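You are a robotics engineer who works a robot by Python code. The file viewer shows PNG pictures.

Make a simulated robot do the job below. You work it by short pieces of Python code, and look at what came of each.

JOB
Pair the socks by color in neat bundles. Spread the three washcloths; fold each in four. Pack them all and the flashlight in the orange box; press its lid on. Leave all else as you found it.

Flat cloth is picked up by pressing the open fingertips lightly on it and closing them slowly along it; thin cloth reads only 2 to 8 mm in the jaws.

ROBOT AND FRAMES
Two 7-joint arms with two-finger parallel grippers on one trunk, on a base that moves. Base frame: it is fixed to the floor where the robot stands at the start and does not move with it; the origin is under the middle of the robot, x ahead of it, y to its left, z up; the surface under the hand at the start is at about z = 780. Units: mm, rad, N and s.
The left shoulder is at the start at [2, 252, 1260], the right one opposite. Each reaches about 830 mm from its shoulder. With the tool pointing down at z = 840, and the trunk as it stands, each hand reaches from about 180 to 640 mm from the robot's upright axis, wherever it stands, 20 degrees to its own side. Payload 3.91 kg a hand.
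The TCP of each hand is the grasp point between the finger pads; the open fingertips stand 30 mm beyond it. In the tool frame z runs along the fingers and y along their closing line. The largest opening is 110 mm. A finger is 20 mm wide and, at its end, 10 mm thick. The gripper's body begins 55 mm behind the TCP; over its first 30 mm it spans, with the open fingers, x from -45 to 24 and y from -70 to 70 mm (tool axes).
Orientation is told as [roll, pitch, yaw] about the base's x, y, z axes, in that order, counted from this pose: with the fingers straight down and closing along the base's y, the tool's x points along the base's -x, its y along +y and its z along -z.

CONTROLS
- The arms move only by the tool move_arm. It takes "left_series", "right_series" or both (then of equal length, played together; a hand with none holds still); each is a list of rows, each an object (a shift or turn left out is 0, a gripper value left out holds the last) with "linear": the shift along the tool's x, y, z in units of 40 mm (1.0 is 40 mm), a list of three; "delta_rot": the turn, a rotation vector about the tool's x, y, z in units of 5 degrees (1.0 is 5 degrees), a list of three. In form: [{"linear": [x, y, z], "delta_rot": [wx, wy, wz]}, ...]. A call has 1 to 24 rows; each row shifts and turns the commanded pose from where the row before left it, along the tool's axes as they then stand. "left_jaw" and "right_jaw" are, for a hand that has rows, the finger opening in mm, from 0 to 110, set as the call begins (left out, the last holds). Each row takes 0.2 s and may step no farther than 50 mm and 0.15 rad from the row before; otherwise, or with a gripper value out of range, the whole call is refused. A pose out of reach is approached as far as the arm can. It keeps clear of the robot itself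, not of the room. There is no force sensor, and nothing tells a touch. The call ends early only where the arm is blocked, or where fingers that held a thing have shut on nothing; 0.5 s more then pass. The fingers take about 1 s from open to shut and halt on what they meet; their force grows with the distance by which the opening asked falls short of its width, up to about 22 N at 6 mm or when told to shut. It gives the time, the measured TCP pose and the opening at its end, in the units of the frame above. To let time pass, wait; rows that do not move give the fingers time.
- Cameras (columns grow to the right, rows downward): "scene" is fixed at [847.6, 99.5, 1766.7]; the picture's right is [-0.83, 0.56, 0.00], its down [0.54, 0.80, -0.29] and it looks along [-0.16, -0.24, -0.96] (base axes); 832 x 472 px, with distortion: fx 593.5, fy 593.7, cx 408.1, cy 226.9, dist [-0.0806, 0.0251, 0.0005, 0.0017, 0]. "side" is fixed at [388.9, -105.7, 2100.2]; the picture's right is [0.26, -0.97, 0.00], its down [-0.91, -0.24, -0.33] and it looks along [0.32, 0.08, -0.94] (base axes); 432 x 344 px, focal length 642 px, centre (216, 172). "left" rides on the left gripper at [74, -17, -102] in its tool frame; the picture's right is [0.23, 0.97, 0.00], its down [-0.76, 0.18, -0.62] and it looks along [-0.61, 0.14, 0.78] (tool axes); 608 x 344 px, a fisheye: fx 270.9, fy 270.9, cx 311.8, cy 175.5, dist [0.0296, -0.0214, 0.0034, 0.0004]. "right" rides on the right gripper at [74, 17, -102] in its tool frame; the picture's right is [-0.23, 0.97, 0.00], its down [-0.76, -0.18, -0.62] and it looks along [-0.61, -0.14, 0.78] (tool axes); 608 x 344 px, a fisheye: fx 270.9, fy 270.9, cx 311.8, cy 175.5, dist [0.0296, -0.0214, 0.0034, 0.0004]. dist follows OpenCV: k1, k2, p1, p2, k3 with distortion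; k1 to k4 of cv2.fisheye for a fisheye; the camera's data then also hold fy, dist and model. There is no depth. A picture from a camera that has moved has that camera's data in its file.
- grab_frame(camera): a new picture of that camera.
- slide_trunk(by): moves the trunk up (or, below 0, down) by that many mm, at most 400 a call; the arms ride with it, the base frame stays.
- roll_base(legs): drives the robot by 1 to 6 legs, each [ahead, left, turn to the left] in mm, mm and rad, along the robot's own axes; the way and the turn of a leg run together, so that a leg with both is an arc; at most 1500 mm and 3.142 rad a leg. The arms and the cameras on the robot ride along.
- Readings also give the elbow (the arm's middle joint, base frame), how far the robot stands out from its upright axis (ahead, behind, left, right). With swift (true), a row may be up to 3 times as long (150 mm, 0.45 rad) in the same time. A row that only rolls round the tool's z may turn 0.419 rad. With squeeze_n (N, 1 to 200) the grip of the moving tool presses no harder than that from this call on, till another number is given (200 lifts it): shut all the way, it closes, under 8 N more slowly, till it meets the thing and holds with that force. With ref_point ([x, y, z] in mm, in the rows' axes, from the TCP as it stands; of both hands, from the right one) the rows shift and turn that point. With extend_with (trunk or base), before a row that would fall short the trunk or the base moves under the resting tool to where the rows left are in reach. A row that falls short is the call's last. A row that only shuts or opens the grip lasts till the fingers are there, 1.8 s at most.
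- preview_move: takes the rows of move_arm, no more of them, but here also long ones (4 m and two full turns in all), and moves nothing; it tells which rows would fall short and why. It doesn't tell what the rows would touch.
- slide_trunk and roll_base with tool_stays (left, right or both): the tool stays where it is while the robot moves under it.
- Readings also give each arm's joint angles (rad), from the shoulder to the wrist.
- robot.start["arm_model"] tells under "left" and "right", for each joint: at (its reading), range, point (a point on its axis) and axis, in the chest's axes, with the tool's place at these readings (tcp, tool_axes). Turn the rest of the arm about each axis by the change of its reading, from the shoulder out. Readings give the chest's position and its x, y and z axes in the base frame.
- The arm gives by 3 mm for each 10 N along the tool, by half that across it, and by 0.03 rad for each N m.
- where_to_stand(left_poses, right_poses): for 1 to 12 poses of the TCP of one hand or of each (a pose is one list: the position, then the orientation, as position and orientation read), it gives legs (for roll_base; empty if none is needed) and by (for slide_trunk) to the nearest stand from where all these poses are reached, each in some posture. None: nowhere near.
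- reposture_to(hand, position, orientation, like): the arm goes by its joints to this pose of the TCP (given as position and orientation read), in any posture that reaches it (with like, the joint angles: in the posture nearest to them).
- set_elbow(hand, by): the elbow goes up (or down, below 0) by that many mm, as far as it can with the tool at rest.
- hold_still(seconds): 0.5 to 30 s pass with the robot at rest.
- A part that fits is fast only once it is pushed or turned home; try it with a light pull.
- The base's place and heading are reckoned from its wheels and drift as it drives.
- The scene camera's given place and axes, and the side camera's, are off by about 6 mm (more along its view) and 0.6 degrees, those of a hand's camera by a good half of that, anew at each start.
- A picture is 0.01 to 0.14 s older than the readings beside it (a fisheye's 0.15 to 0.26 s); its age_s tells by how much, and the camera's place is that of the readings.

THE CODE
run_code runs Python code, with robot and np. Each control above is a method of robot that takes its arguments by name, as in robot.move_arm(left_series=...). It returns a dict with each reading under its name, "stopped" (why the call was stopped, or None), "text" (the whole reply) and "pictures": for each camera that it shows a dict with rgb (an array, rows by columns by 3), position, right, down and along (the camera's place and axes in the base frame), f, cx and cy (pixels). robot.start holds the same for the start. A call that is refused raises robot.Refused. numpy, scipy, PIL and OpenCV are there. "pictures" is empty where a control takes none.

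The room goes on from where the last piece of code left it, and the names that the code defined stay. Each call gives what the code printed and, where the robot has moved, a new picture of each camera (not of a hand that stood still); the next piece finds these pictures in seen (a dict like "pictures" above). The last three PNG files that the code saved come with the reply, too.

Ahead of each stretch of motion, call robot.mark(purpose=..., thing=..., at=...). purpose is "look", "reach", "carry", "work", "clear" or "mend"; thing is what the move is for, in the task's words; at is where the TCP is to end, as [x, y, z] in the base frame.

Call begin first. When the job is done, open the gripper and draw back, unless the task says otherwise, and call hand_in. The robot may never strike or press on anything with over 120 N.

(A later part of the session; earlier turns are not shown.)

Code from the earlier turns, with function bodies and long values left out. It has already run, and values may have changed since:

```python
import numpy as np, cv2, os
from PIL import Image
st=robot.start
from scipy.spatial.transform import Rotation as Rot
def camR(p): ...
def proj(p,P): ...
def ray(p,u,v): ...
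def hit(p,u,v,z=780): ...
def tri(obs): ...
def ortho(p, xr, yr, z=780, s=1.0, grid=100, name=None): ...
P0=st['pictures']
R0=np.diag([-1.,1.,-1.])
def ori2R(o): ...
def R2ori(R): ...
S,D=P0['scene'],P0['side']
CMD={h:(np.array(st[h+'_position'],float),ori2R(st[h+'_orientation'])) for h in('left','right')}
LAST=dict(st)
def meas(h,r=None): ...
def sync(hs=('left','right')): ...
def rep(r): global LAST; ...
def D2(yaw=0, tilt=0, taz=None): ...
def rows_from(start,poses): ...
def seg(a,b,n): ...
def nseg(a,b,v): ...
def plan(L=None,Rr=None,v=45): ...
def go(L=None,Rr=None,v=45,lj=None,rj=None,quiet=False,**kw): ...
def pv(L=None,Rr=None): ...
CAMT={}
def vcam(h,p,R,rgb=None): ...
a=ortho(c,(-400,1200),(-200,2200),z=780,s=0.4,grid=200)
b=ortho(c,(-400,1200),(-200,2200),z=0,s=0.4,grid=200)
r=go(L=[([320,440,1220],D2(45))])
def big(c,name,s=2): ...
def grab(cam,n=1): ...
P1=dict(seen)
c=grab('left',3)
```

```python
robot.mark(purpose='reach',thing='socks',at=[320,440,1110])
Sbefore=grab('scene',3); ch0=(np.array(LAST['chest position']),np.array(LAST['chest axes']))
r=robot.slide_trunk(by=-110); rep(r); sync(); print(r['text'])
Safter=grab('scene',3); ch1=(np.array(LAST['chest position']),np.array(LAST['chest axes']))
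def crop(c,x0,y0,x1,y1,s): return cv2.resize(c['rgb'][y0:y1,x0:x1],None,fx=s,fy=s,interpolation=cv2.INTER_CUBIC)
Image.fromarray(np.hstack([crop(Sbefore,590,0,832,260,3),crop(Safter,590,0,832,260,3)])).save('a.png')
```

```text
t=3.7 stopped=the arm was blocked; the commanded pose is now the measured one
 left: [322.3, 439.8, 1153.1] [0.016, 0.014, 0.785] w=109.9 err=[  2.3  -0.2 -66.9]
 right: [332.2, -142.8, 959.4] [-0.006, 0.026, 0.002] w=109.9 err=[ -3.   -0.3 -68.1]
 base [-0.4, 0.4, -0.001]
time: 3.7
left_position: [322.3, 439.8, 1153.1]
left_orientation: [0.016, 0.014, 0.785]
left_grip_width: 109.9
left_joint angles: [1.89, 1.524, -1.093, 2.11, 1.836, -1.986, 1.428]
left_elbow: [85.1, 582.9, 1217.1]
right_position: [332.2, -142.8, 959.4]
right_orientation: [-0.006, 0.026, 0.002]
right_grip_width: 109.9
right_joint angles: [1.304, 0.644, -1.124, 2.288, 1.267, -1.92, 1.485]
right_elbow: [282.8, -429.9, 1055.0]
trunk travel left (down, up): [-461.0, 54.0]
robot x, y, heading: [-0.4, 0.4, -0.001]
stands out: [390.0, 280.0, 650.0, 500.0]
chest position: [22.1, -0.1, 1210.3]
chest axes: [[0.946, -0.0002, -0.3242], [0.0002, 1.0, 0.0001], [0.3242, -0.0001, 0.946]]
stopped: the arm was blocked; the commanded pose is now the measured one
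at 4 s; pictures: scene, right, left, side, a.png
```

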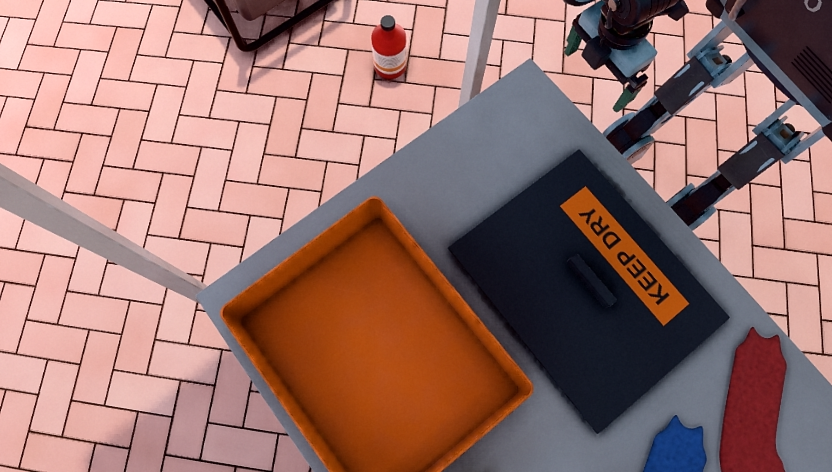

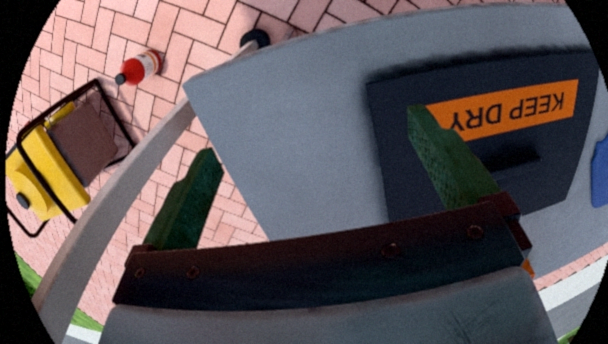

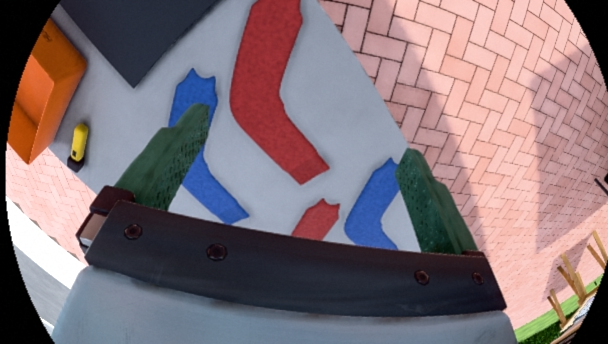

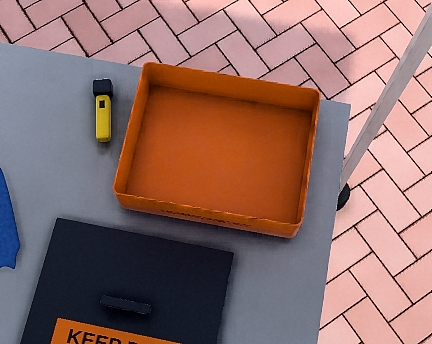

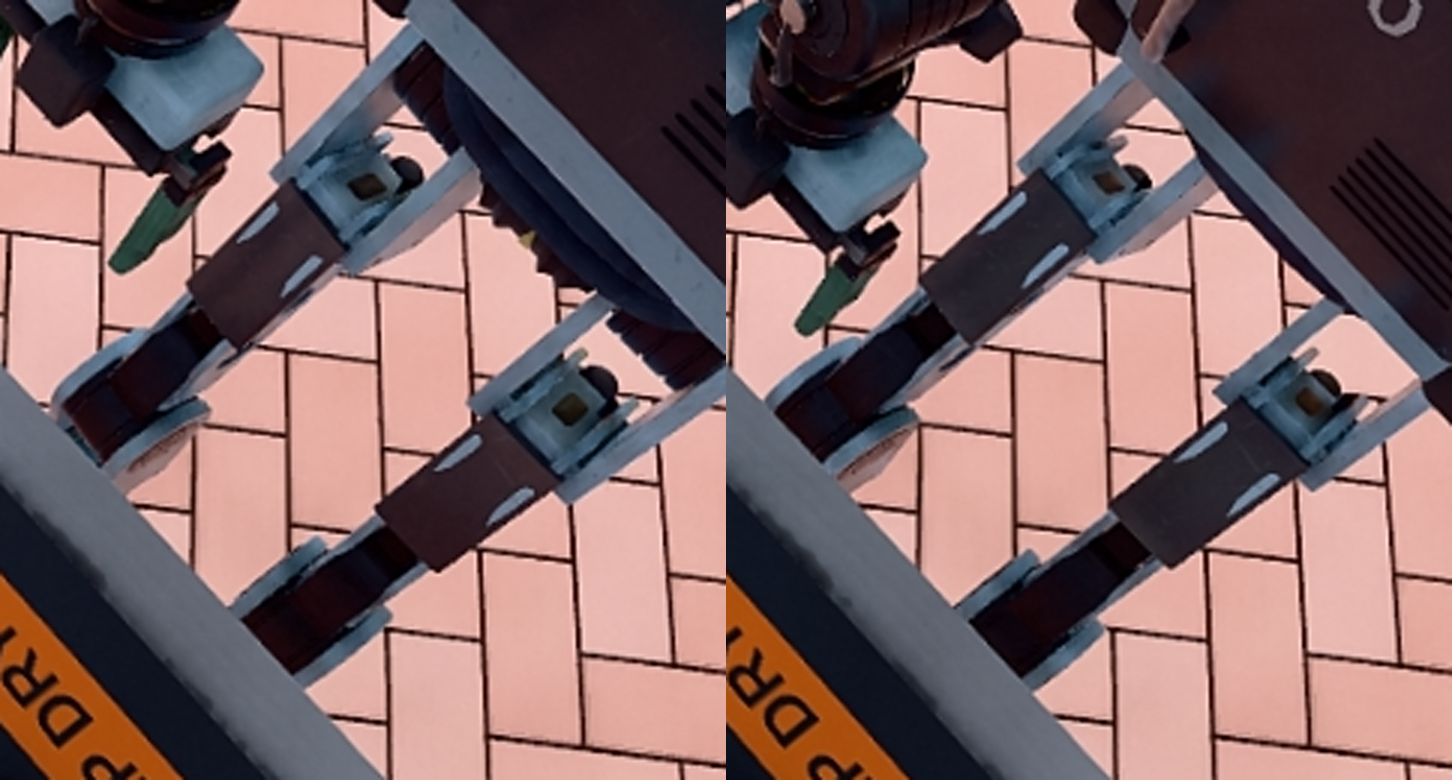

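```python
P2=dict(seen)
TH=0.057
TF={'R':Rot.from_euler('z',-TH).as_matrix(),'t':np.zeros(3)}
def toT(p): return TF['R']@np.asarray(p,float)+TF['t']
def toB(p): return TF['R'].T@(np.asarray(p,float)-TF['t'])
def camT(c):
    c=dict(c); c['position']=toT(c['position'])
    for k in('right','down','along'): c[k]=TF['R']@np.asarray(c[k])
    return c
def meas(h,r=None):
    r=r or LAST
    return toT(r[h+'_position']),TF['R']@ori2R(r[h+'_orientation'])
def basepose():
    x,y,a=LAST['robot x, y, heading']; p=toT([x,y,0]); return np.array([p[0],p[1],a+np.arctan2(TF['R'][1,0],TF['R'][0,0])])
def rep(r):
    LAST.update({k:v for k,v in r.items() if k!='pictures'})
    s=f"t={r.get('time')} stopped={r.get('stopped')}"
    for h in('left','right'):
        p,R=meas(h); s+=f"\n {h}: {p.round(1)} rpy={np.degrees(R2ori(R)).round(1)} w={LAST[h+'_grip_width']} err={(p-CMD[h][0]).round(1)} q={LAST[h+'_joint angles']} elbow={toT(LAST[h+'_elbow']).round()}"
    s+=f"\n base {basepose().round(3)} trunk {LAST['trunk travel left (down, up)']}"
    print(s); return r
def grab(cam,n=2):
    cs=[robot.grab_frame(camera=cam)['pictures'][cam] for _ in range(n)]
    c=dict(cs[-1]); c['rgb']=np.mean([x['rgb'] for x in cs],0).round().astype(np.uint8); return camT(c)
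def mark(purpose,thing,at): robot.mark(purpose=purpose,thing=thing,at=[float(round(x,1)) for x in toB(at)])
sync()
AM=st['arm_model']
def fk(h,q):
    m=AM[h]; Rr=np.eye(3); t=np.zeros(3); pts=[];axs=[]
    for i in range(7):
        a=Rr@np.array(m['axis'][i]); a/=np.linalg.norm(a); p=Rr@np.array(m['point'][i])+t
        pts.append(p);axs.append(a)
        Q=Rot.from_rotvec(a*(q[i]-m['at'][i])).as_matrix(); Rr=Q@Rr; t=Q@(t-p)+p
    return Rr@np.array(m['tcp'])+t, Rr@np.array(m['tool_axes']).T, np.array(pts), np.array(axs)
def chest():
    return toT(LAST['chest position']), TF['R']@np.array(LAST['chest axes']).T
for h in('left','right'):
    p,R,pts,_=fk(h,LAST[h+'_joint angles']); cp,cR=chest()
    print(cp+cR@p, meas(h)[0], (cp+pts@cR.T).round())
    print(np.linalg.norm(pts[3]-pts[1]),np.linalg.norm(pts[5]-pts[3]),np.linalg.norm(p-pts[5]))
a=ortho(camT(P0['left']),(250,850),(250,1250),s=1.2,grid=50);b=ortho(camT(P1['left']),(250,850),(250,1250),s=1.2,grid=50);c=ortho(camT(P2['left']),(250,850),(250,1250),s=1.2,grid=50)
Image.fromarray(a).save('a.png');Image.fromarray(b).save('b.png');Image.fromarray(c).save('c.png')
print(hit(camT(P0['left']),593,268))
```

```text
[ 346.61979645  420.93161537 1152.85056037] [ 346.83159295  420.72458465 1153.1       ] [[  51.  179. 1204.]
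 [  55.  249. 1204.]
 [  66.  348. 1204.]
 [ 117.  577. 1217.]
 [ 203.  544. 1262.]
 [ 351.  420. 1343.]
 [ 349.  420. 1288.]]
334.16707007702234 308.61846489301917 190.05843766293555
[ 323.59237163 -161.21342351  959.76672636] [ 323.52529407 -161.49323235  959.4       ] [[  31. -184. 1204.]
 [  27. -254. 1204.]
 [  89. -318. 1159.]
 [ 257. -446. 1056.]
 [ 299. -355. 1080.]
 [ 328. -161. 1150.]
 [ 327. -161. 1095.]]
334.15256723340315 308.66168330351917 190.0182623723655
[1073.65191405 1784.58374806  780.        ]
at 4 s; pictures: a.png, b.png, c.png
```

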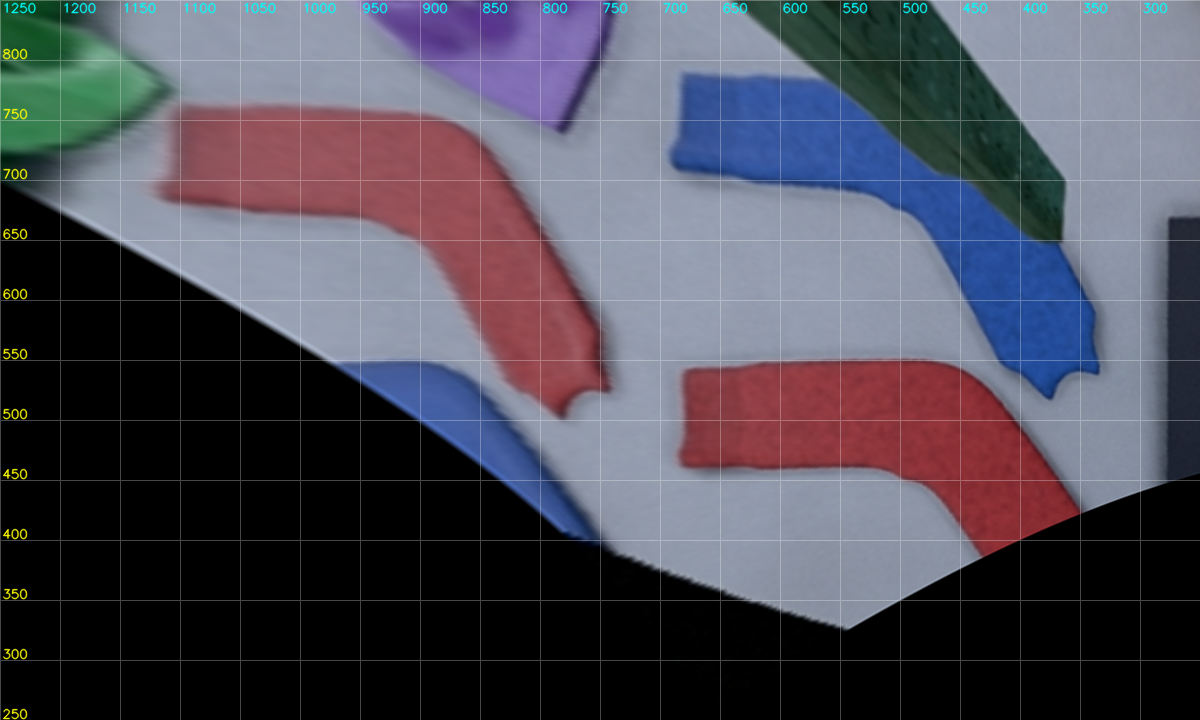

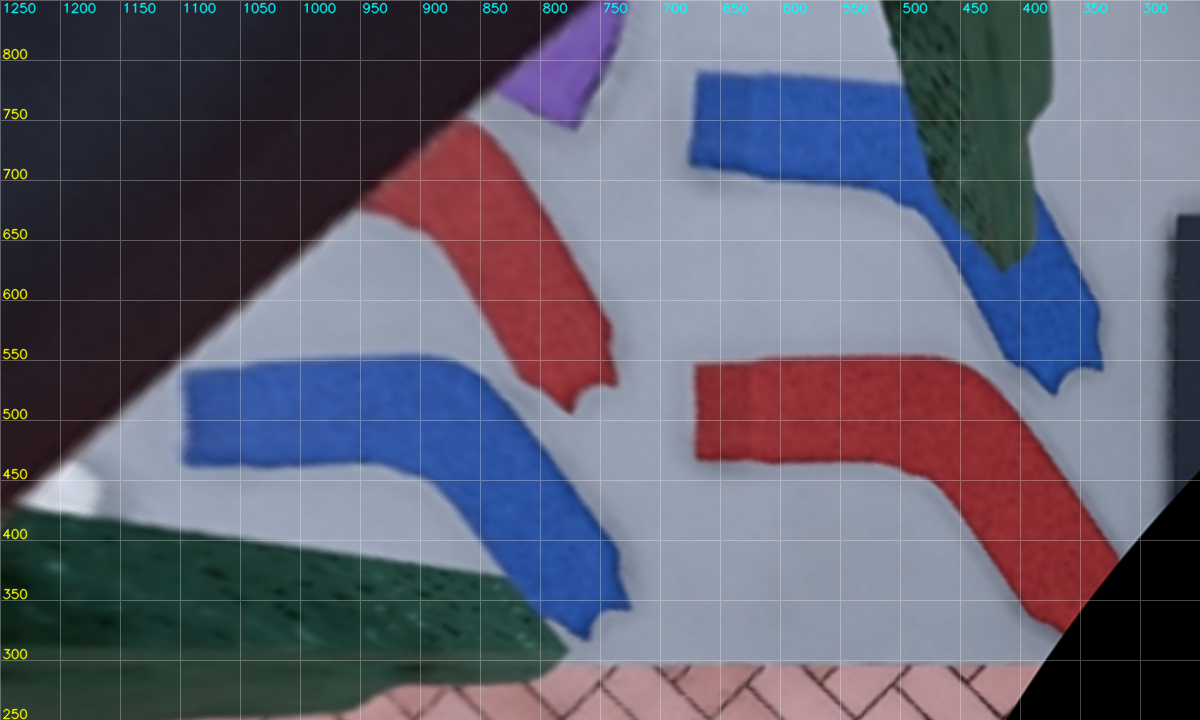

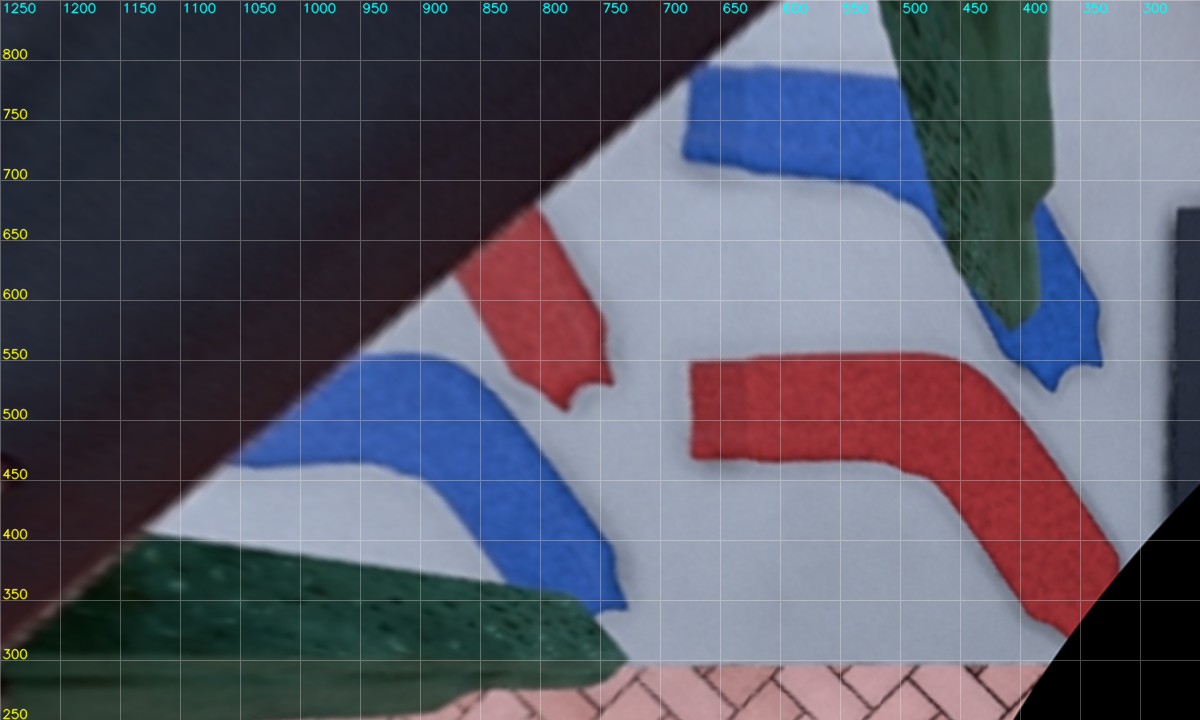

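```python
def pvs(b,L=None,Rr=None):
    b0=basepose(); Q=Rot.from_euler('z',b0[2]-(b[2] if len(b)>2 else 0)).as_matrix()
    f=lambda w:None if w is None else [(Q@(np.array(p,float)-[b[0],b[1],0])+[b0[0],b0[1],0],Q@R) for p,R in w]
    return pv(f(L),f(Rr))
for b in([110,700],[130,680],[110,660]):
    print('--- base',b)
    print('red'); pvs(b,L=[([720,1060,900],D2(0)),([720,1060,808],D2(0)),([720,1060,930],D2(0)),([570,600,930],D2(0)),([507,626,812],D2(0))],
      Rr=[([562,785,900],D2(-57)),([562,785,808],D2(-57)),([562,785,930],D2(-57)),([430,320,930],D2(-54)),([360,358,812],D2(-54))])
    print('blue'); pvs(b,L=[([748,627,880],D2(0,20,-30)),([748,627,808],D2(0,20,0)),([700,627,930],D2(0)),([570,1020,930],D2(0)),([505,1052,812],D2(0))],
      Rr=[([580,380,880],D2(-59)),([580,380,808],D2(-59)),([530,380,930],D2(-57)),([440,745,930],D2(-54)),([375,778,812],D2(-54))])
```

```text
--- base [110, 700]
red
every row is in reach
blue
left hand would fall short: row 2, 3 (row 2: the arm would meet the robot's body; short by 50.0 mm and 0.122 rad; another posture of the arm reaches the last pose; with extend_with the robot looks for a place from which the rows are in reach)
--- base [130, 680]
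red
every row is in reach
blue
every row is in reach
--- base [110, 660]
red
every row is in reach
blue
every row is in reach
at 4 s; pictures: scene, side
```

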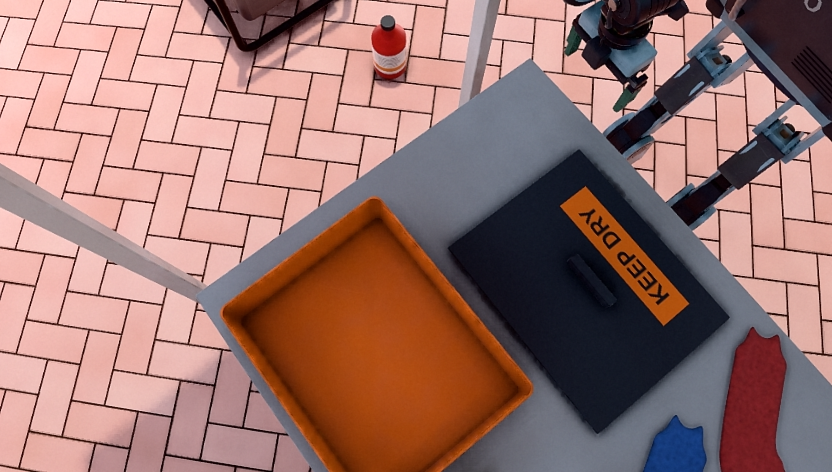

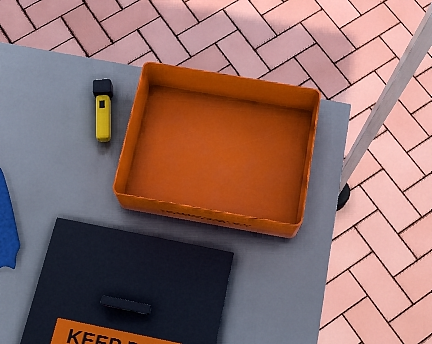

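```python
def leg_to(u,v,a=0.0,b=None):
    b=basepose() if b is None else b; d=np.array([u-b[0],v-b[1]]); t=a-b[2]
    m=b[2]+t/2; k=1/np.sinc(t/2/np.pi)
    return [float(k*(np.cos(m)*d[0]+np.sin(m)*d[1])),float(k*(-np.sin(m)*d[0]+np.cos(m)*d[1])),float(t)]
def roll(u,v,a=0.0,**kw):
    t0=LAST['time']; lg=leg_to(u,v,a); r=robot.roll_base(legs=[lg],**kw)
    LAST.update({k:x for k,x in r.items() if k!='pictures'}); sync(); print('leg',np.round(lg,2),'took',r['time']-t0); rep(r); return r
mark('reach','socks',[440,1105,1153])
r=roll(118,665)
cl=grab('left');cr=grab('right'); P3={'left':cl,'right':cr}
ortho(cl,(200,1100),(500,1900),s=0.9,name='a.png');ortho(cr,(200,1100),(0,1400),s=0.9,name='b.png');
```

```text
leg [9.9070e+01 6.6782e+02 6.0000e-02] took 6.499999999999999
t=10.2 stopped=None
 left: [ 443.7 1090.6 1151.5] rpy=[ 1.   0.9 44.9] w=109.9 err=[0. 0. 0.] q=[1.887, 1.524, -1.094, 2.11, 1.834, -1.983, 1.426] elbow=[ 206. 1234. 1217.]
 right: [451.2 508.3 959.2] rpy=[-0.3  1.5 -0.1] w=109.9 err=[0. 0. 0.] q=[1.302, 0.644, -1.126, 2.288, 1.267, -1.918, 1.485] elbow=[ 400.  220. 1056.]
 base [118.654 652.3     0.   ] trunk [-460.0, 54.0]
at 10 s; pictures: scene, right, left, side, a.png, b.png
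```

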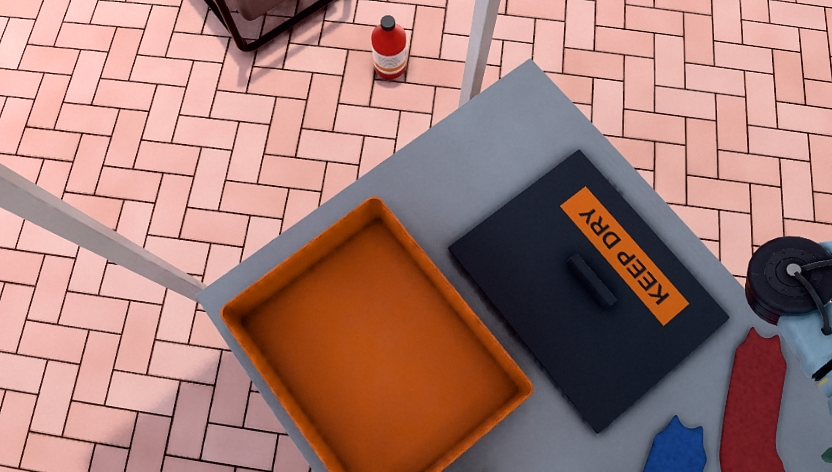

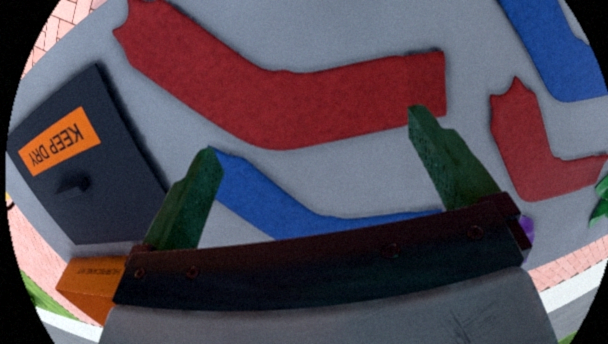

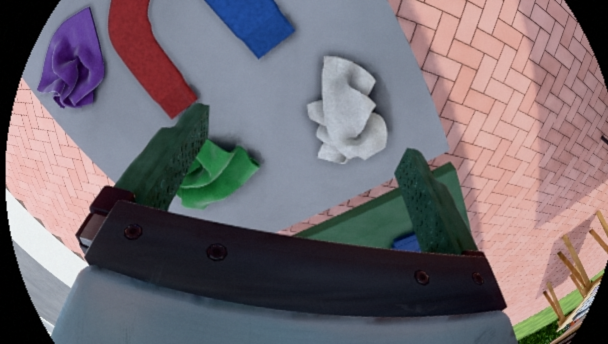

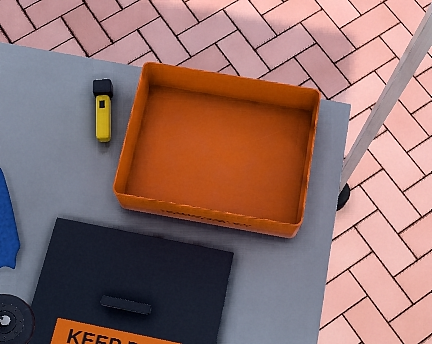

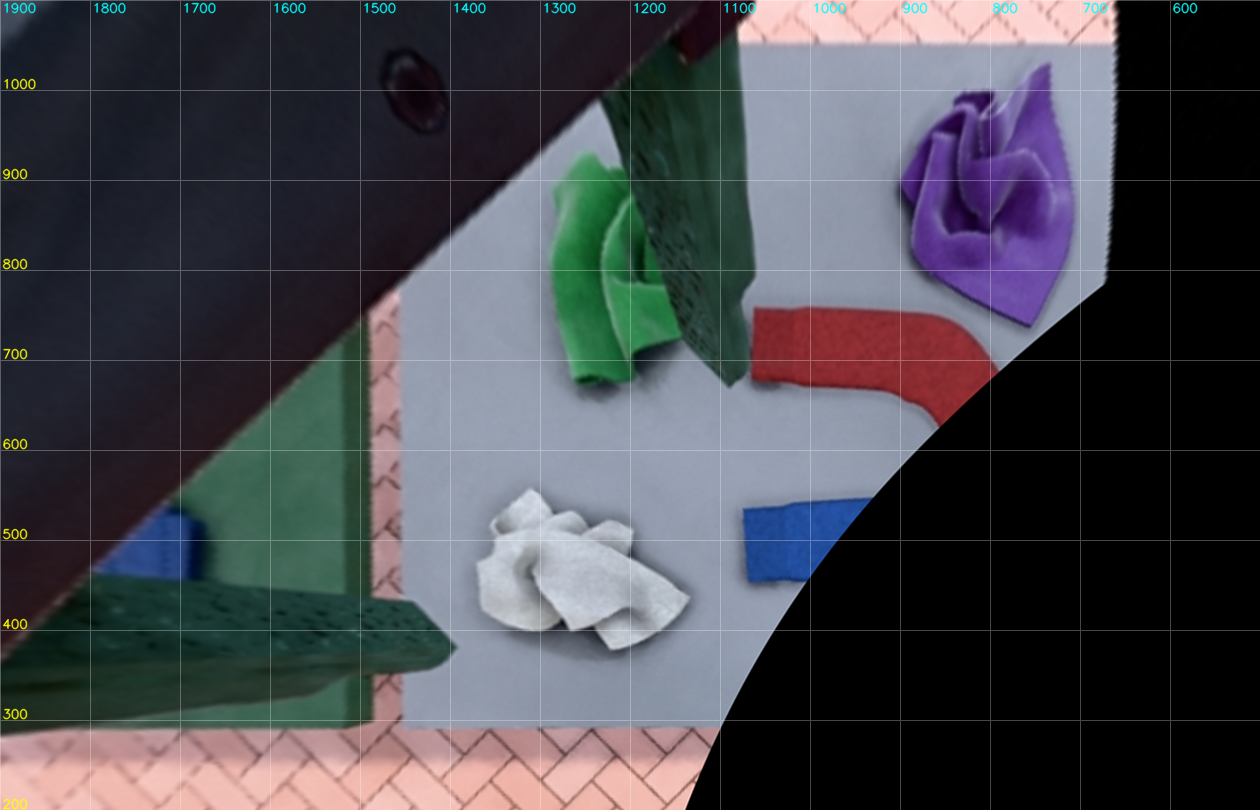

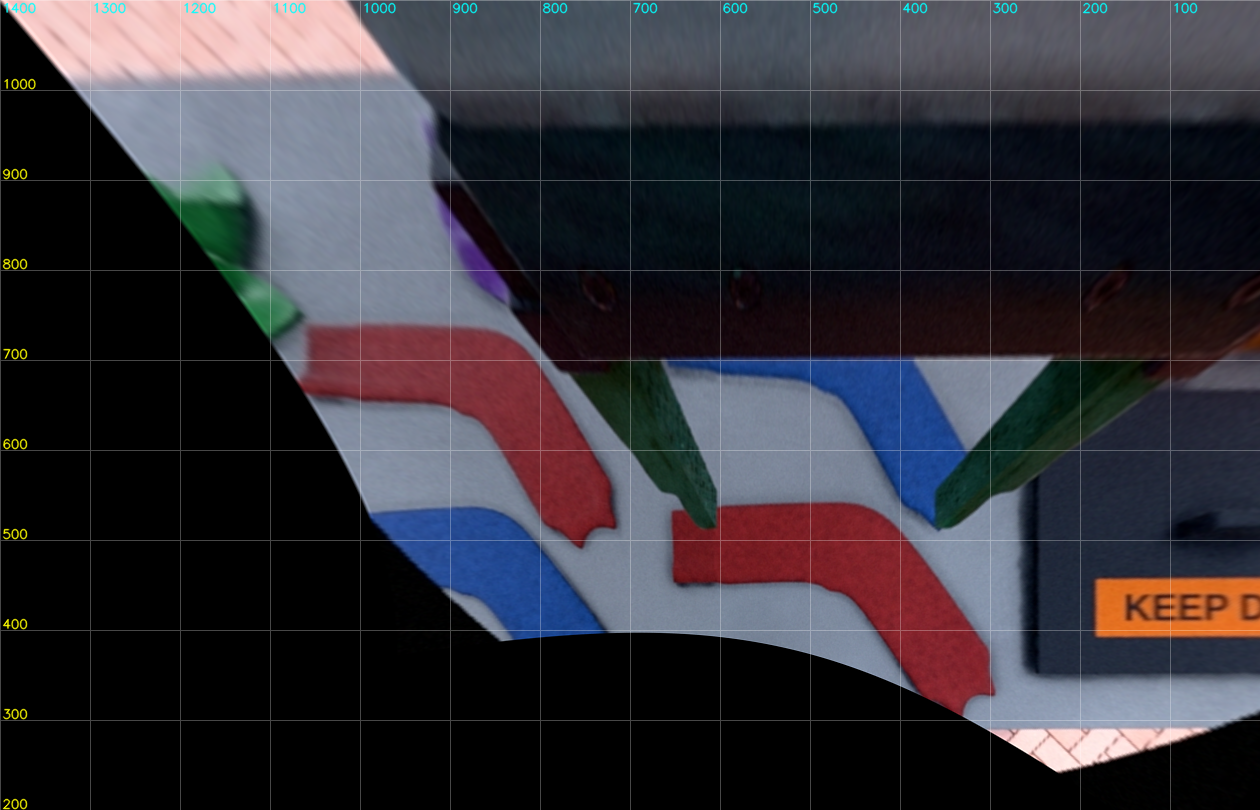

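```python
mark('reach','red sock',[717,1020,890])
r=go(L=[([717,1020,890],D2(0))],Rr=[([558,764,890],D2(-58))],lj=62,rj=62)
cl=grab('left');cr=grab('right'); P4={'left':cl,'right':cr}
ortho(cl,(550,900),(750,1250),z=783,s=2,grid=50,name='a.png');ortho(cr,(400,800),(550,1050),z=783,s=2,grid=50,name='b.png');
```

```text
t=12.7 stopped=None
 left: [ 716.7 1019.3  889.8] rpy=[0.2 0.2 0.1] w=62.4 err=[-0.3 -0.7 -0.2] q=[1.585, 0.71, -1.381, 1.073, 1.368, -1.445, 0.358] elbow=[ 422. 1098. 1125.]
 right: [557.4 764.  889.8] rpy=[ -0.1  -0.3 -58. ] w=62.4 err=[-0.6 -0.  -0.2] q=[1.478, -0.136, -1.412, 1.25, 1.101, -1.637, 2.346] elbow=[ 460.  472. 1075.]
 base [118.56  652.405   0.   ] trunk [-460.0, 54.0]
at 13 s; pictures: scene, right, left, side, a.png, b.png
```

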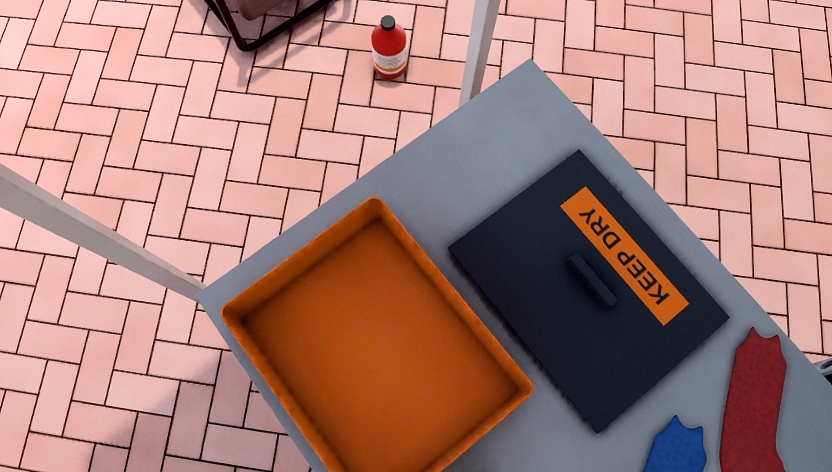

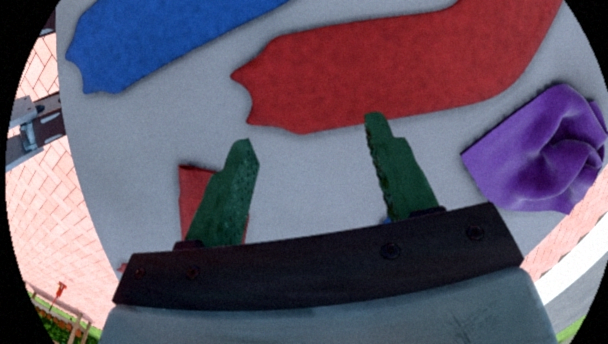

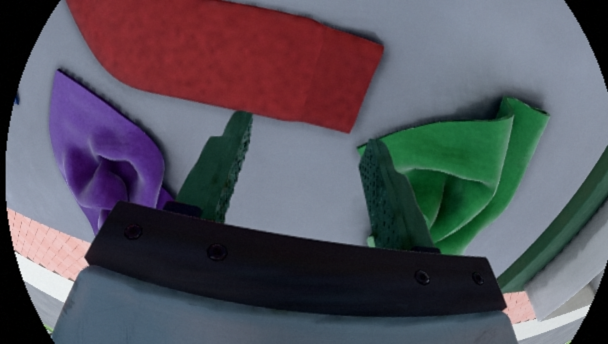

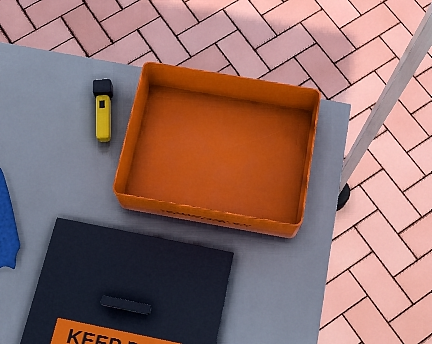

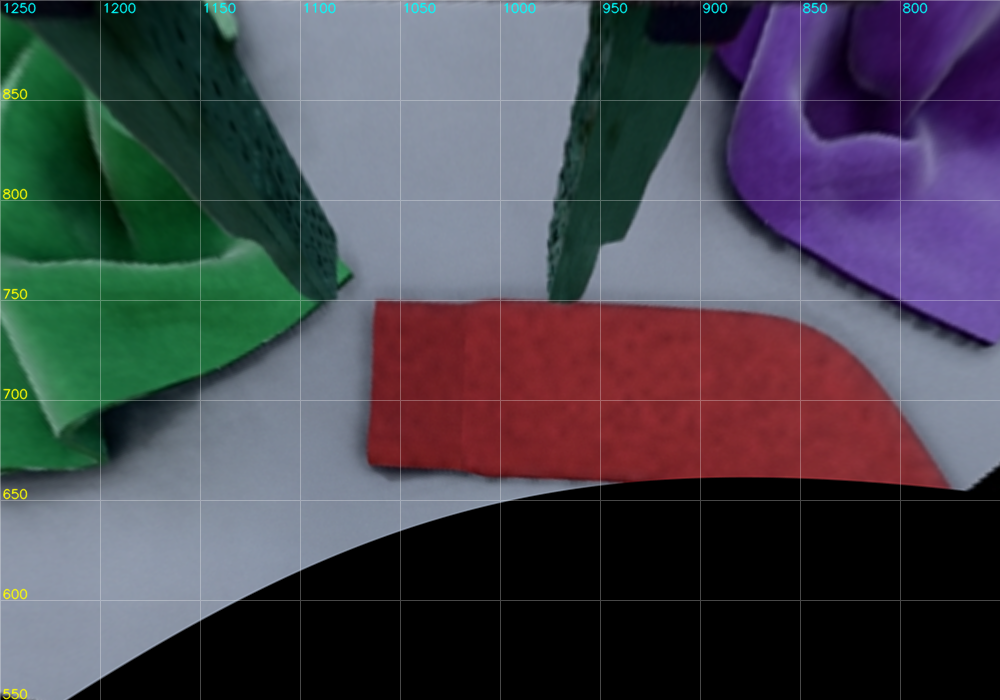

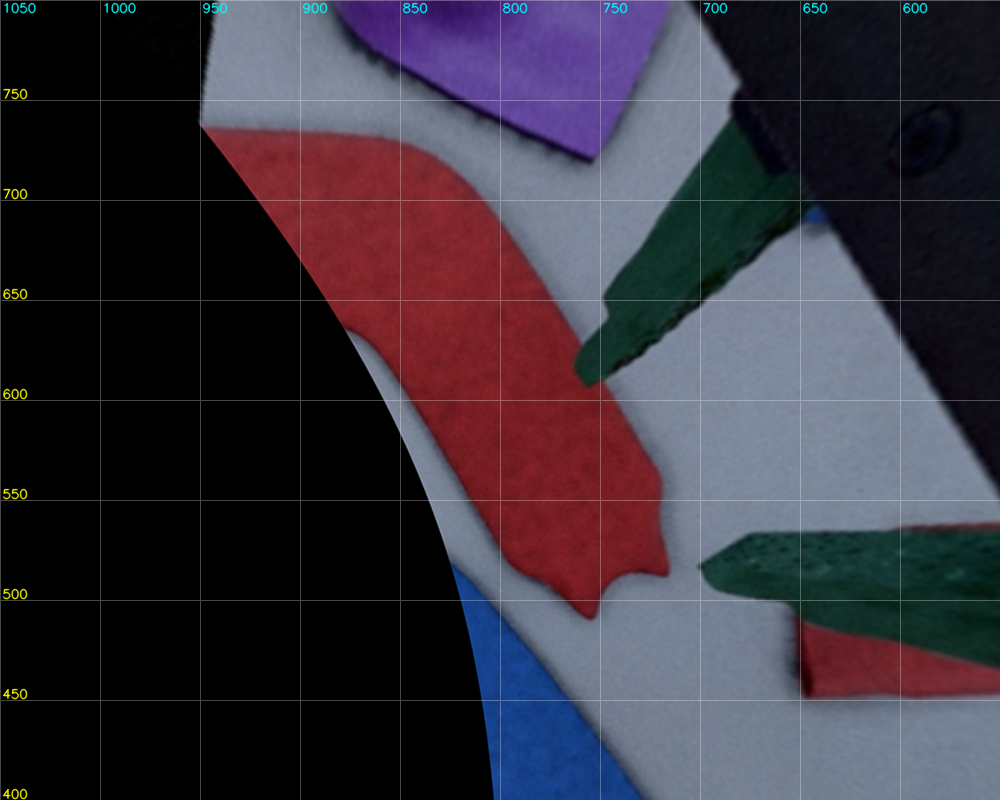

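```python
def tipview(h,c,w,pose=None,s=5,box=(170,70,470,200)):
    p,R=pose or meas(h)
    im=cv2.resize(c['rgb'][box[1]:box[3],box[0]:box[2]],None,fx=s,fy=s,interpolation=cv2.INTER_CUBIC)
    im=np.clip((im/255.)**0.6*255,0,255).astype(np.uint8)
    for sg in(-1,1):
        pts=[[10,sg*w/2,30],[-10,sg*w/2,30],[-10,sg*(w/2+10),30],[10,sg*(w/2+10),30]]
        uv=(proj(c,p+np.array(pts)@R.T)-box[:2]+0.5)*s
        cv2.polylines(im,[uv.round().astype(np.int32)],True,(255,255,0),1,cv2.LINE_AA)
        uv=(proj(c,p+np.array([[10,sg*w/2,30],[10,sg*w/2,-30]])@R.T)-box[:2]+0.5)*s
        cv2.polylines(im,[uv.round().astype(np.int32)],False,(0,255,255),1,cv2.LINE_AA)
    return im
Image.fromarray(tipview('left',cl,62.4)).save('a.png');Image.fromarray(tipview('right',cr,62.4)).save('b.png')
```

```text
at 13 s; pictures: a.png, b.png
```

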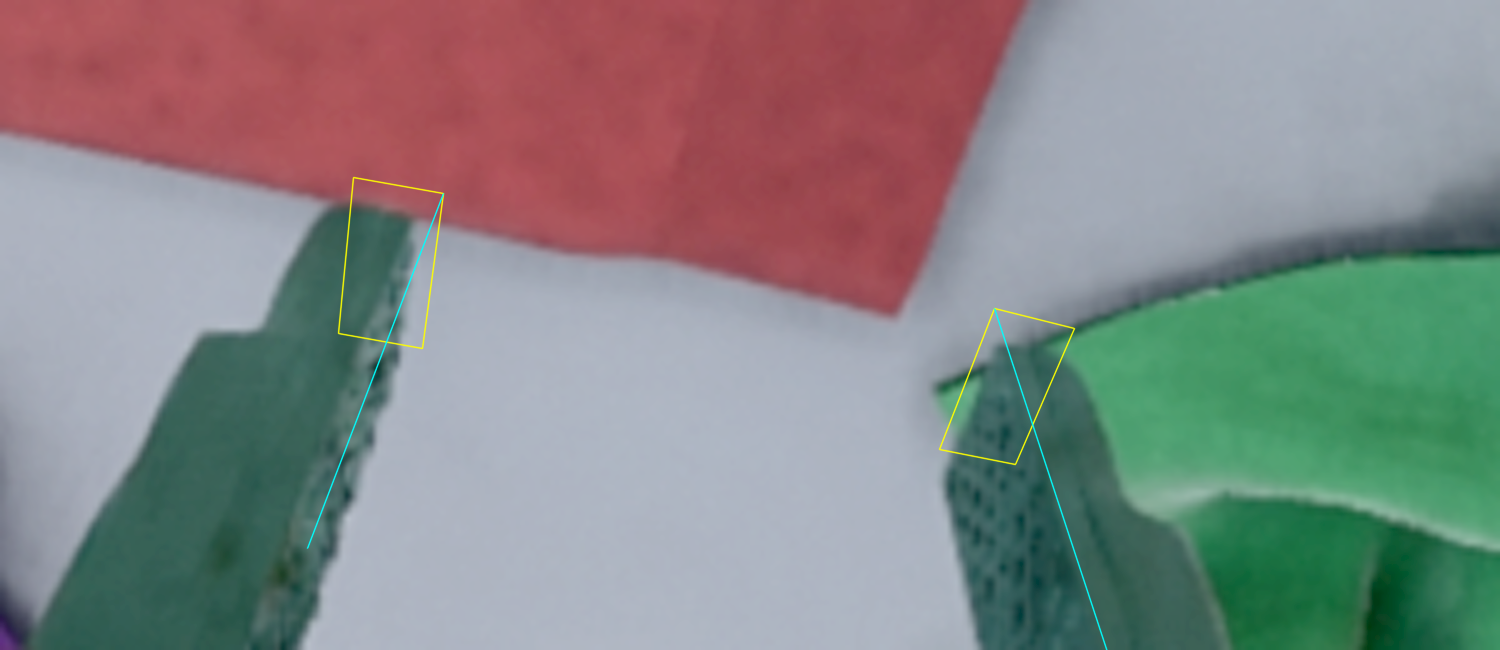

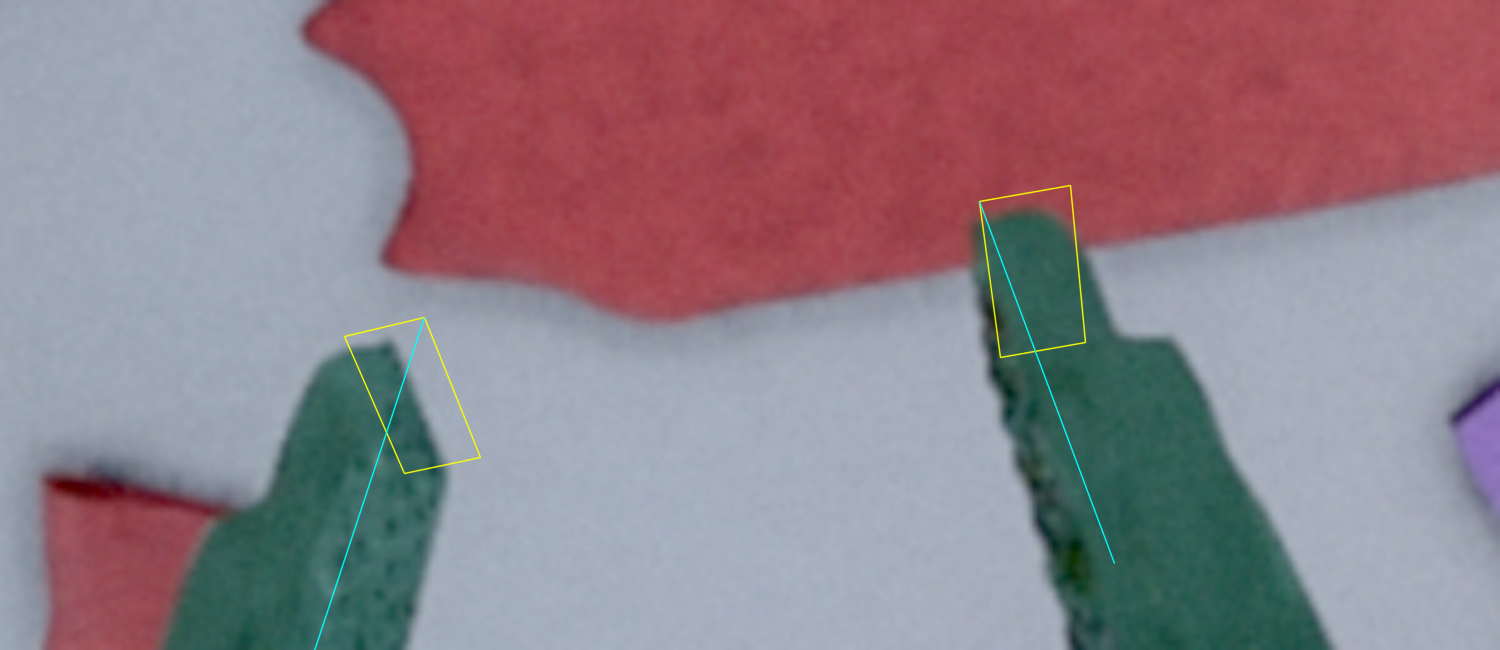

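```python
mark('reach','red sock',[705,1020,810])
r=go(L=[([705,1020,822],D2(1)),([705,1020,810],None)],Rr=[([551,764,822],D2(-59)),([551,764,810],None)],v=[35,6])
cl=grab('left');cr=grab('right'); P5={'left':cl,'right':cr}
ortho(cl,(600,850),(850,1200),z=783,s=3,grid=50,name='a.png');ortho(cr,(450,700),(600,950),z=783,s=3,grid=50,name='b.png');
```

```text
t=13.9 stopped=None
 left: [ 705.3 1019.7  812.8] rpy=[ 0.1 -0.3  0.9] w=62.4 err=[ 0.3 -0.3  2.8] q=[1.454, 0.672, -1.375, 0.997, 1.323, -1.306, 0.342] elbow=[ 417. 1087. 1089.]
 right: [550.9 763.1 809.5] rpy=[  0.2   0.  -58.9] w=62.4 err=[-0.1 -0.9 -0.5] q=[1.351, -0.152, -1.473, 1.138, 1.0, -1.497, 2.306] elbow=[ 439.  478. 1037.]
 base [118.659 652.4     0.   ] trunk [-460.0, 54.0]
at 14 s; pictures: scene, right, left, side, a.png, b.png
```

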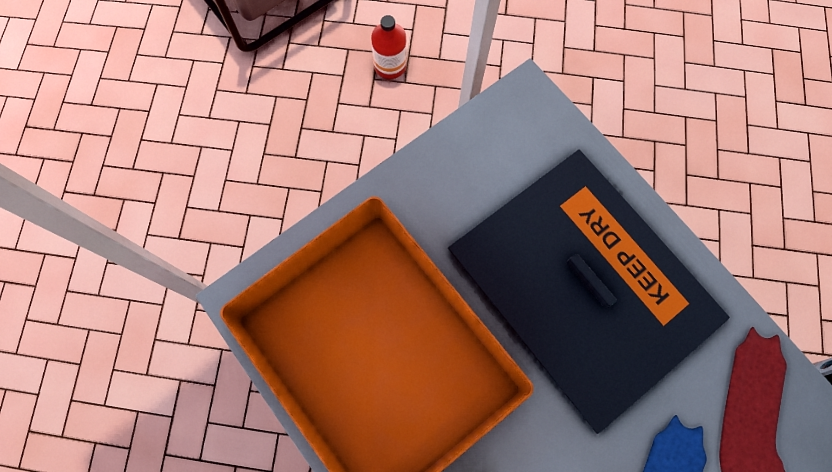

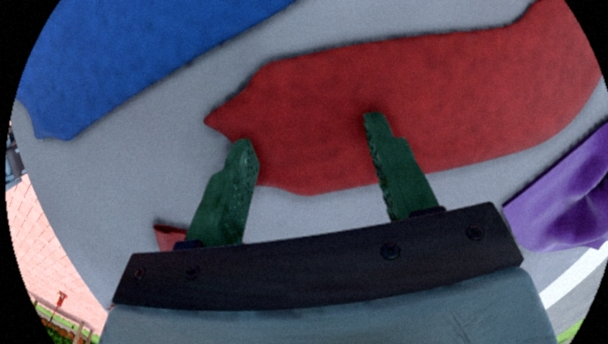

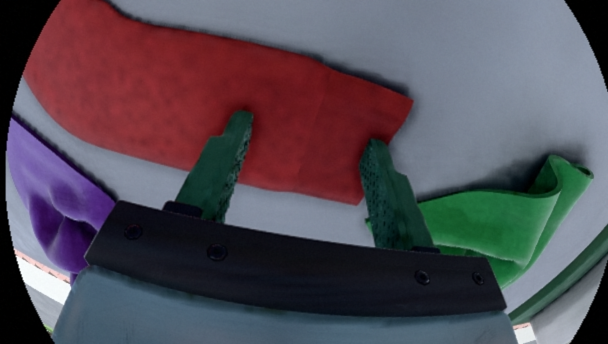

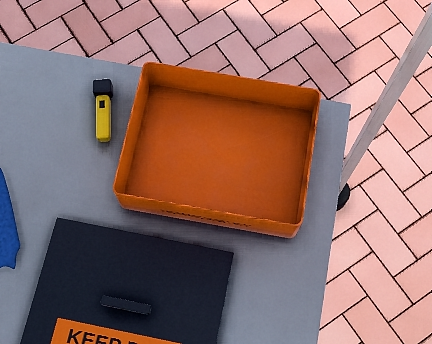

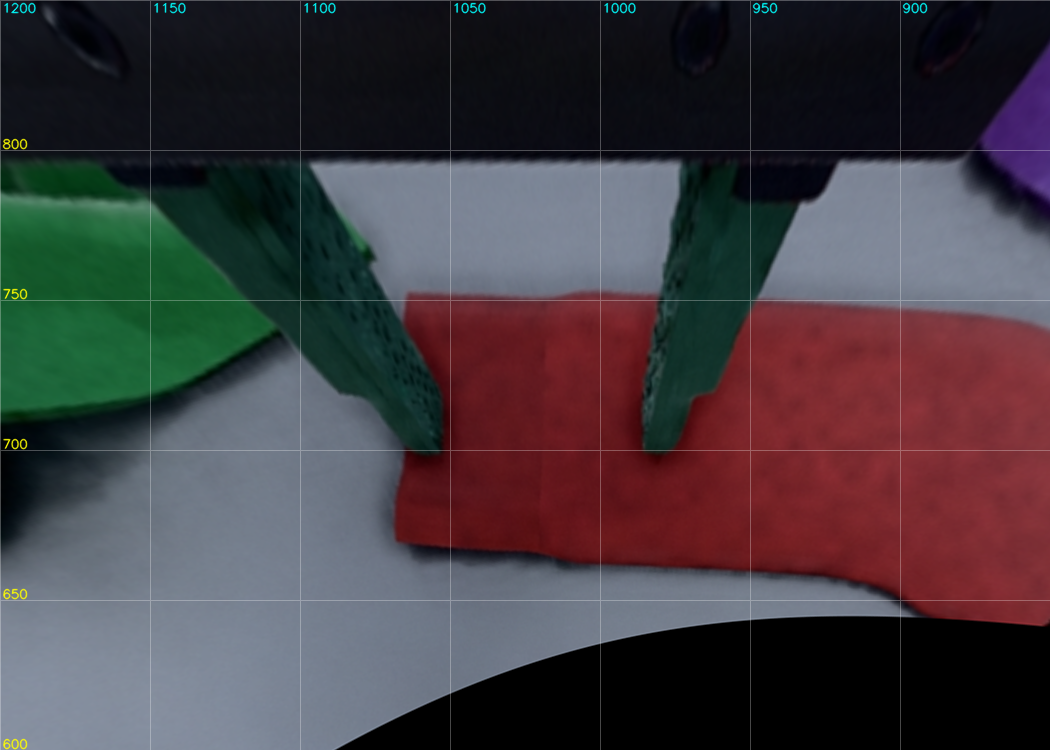

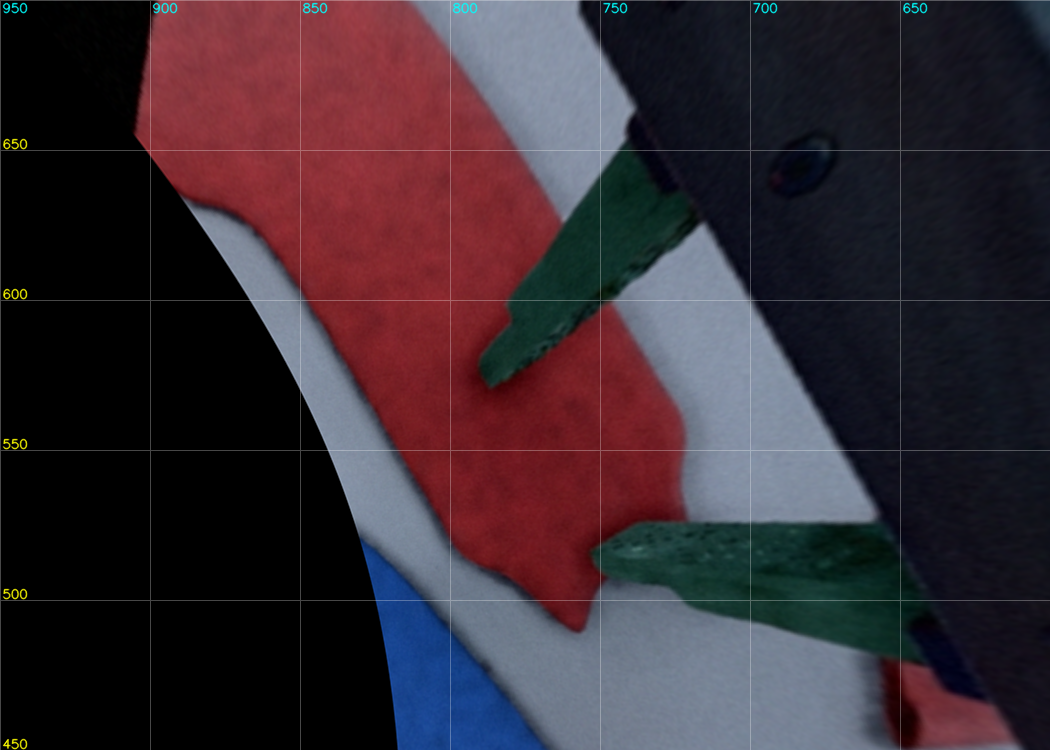

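```python
r=go(Rr=[([551,764,805],None)],v=5)
```

```text
t=14.4 stopped=None
 left: [ 705.2 1019.6  812.8] rpy=[ 0.1 -0.3  0.9] w=62.4 err=[ 0.2 -0.4  2.8] q=[1.454, 0.672, -1.377, 0.997, 1.321, -1.304, 0.342] elbow=[ 417. 1087. 1089.]
 right: [551.  763.8 808.6] rpy=[  0.2   0.  -58.8] w=62.4 err=[ 0.  -0.2  3.6] q=[1.349, -0.155, -1.473, 1.129, 0.998, -1.496, 2.3] elbow=[ 438.  479. 1037.]
 base [118.659 652.4     0.   ] trunk [-460.0, 54.0]
at 14 s; pictures: scene, side
```

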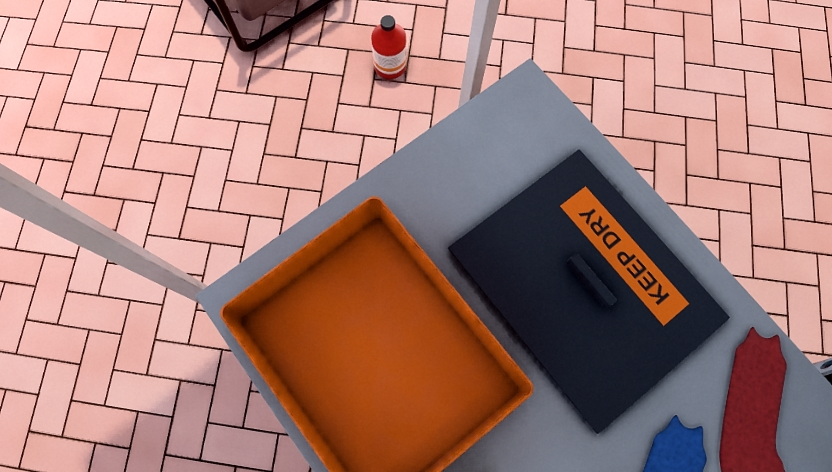

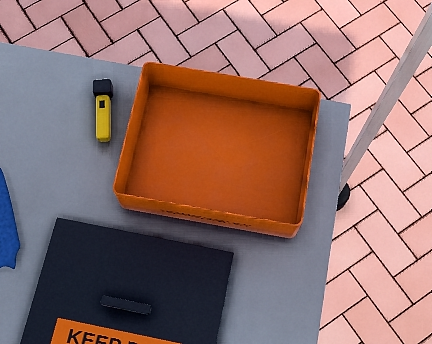

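```python
Z=[{'linear':[0,0,0],'delta_rot':[0,0,0]}]
def jaws(lj=None,rj=None,n=1,**kw):
    a=dict(kw)
    if lj is not None: a.update(left_series=Z*n,left_jaw=lj)
    if rj is not None: a.update(right_series=Z*n,right_jaw=rj)
    return rep(robot.move_arm(**a))
r=jaws(0,0)
cl=grab('left');cr=grab('right')
big(cl,'a.png');big(cr,'b.png')
```

```text
t=19.6 stopped=None
 left: [ 705.1 1018.3  812.9] rpy=[ 0.  -0.1  0.9] w=4.6 err=[ 0.1 -1.7  2.9] q=[1.454, 0.668, -1.374, 0.995, 1.321, -1.309, 0.342] elbow=[ 417. 1086. 1089.]
 right: [551.2 764.9 808.6] rpy=[  0.2   0.1 -58.8] w=5.5 err=[0.2 0.9 3.6] q=[1.349, -0.159, -1.47, 1.124, 0.998, -1.496, 2.3] elbow=[ 438.  481. 1037.]
 base [118.659 652.4     0.   ] trunk [-460.0, 54.0]
at 20 s; pictures: scene, right, left, side, a.png, b.png
```

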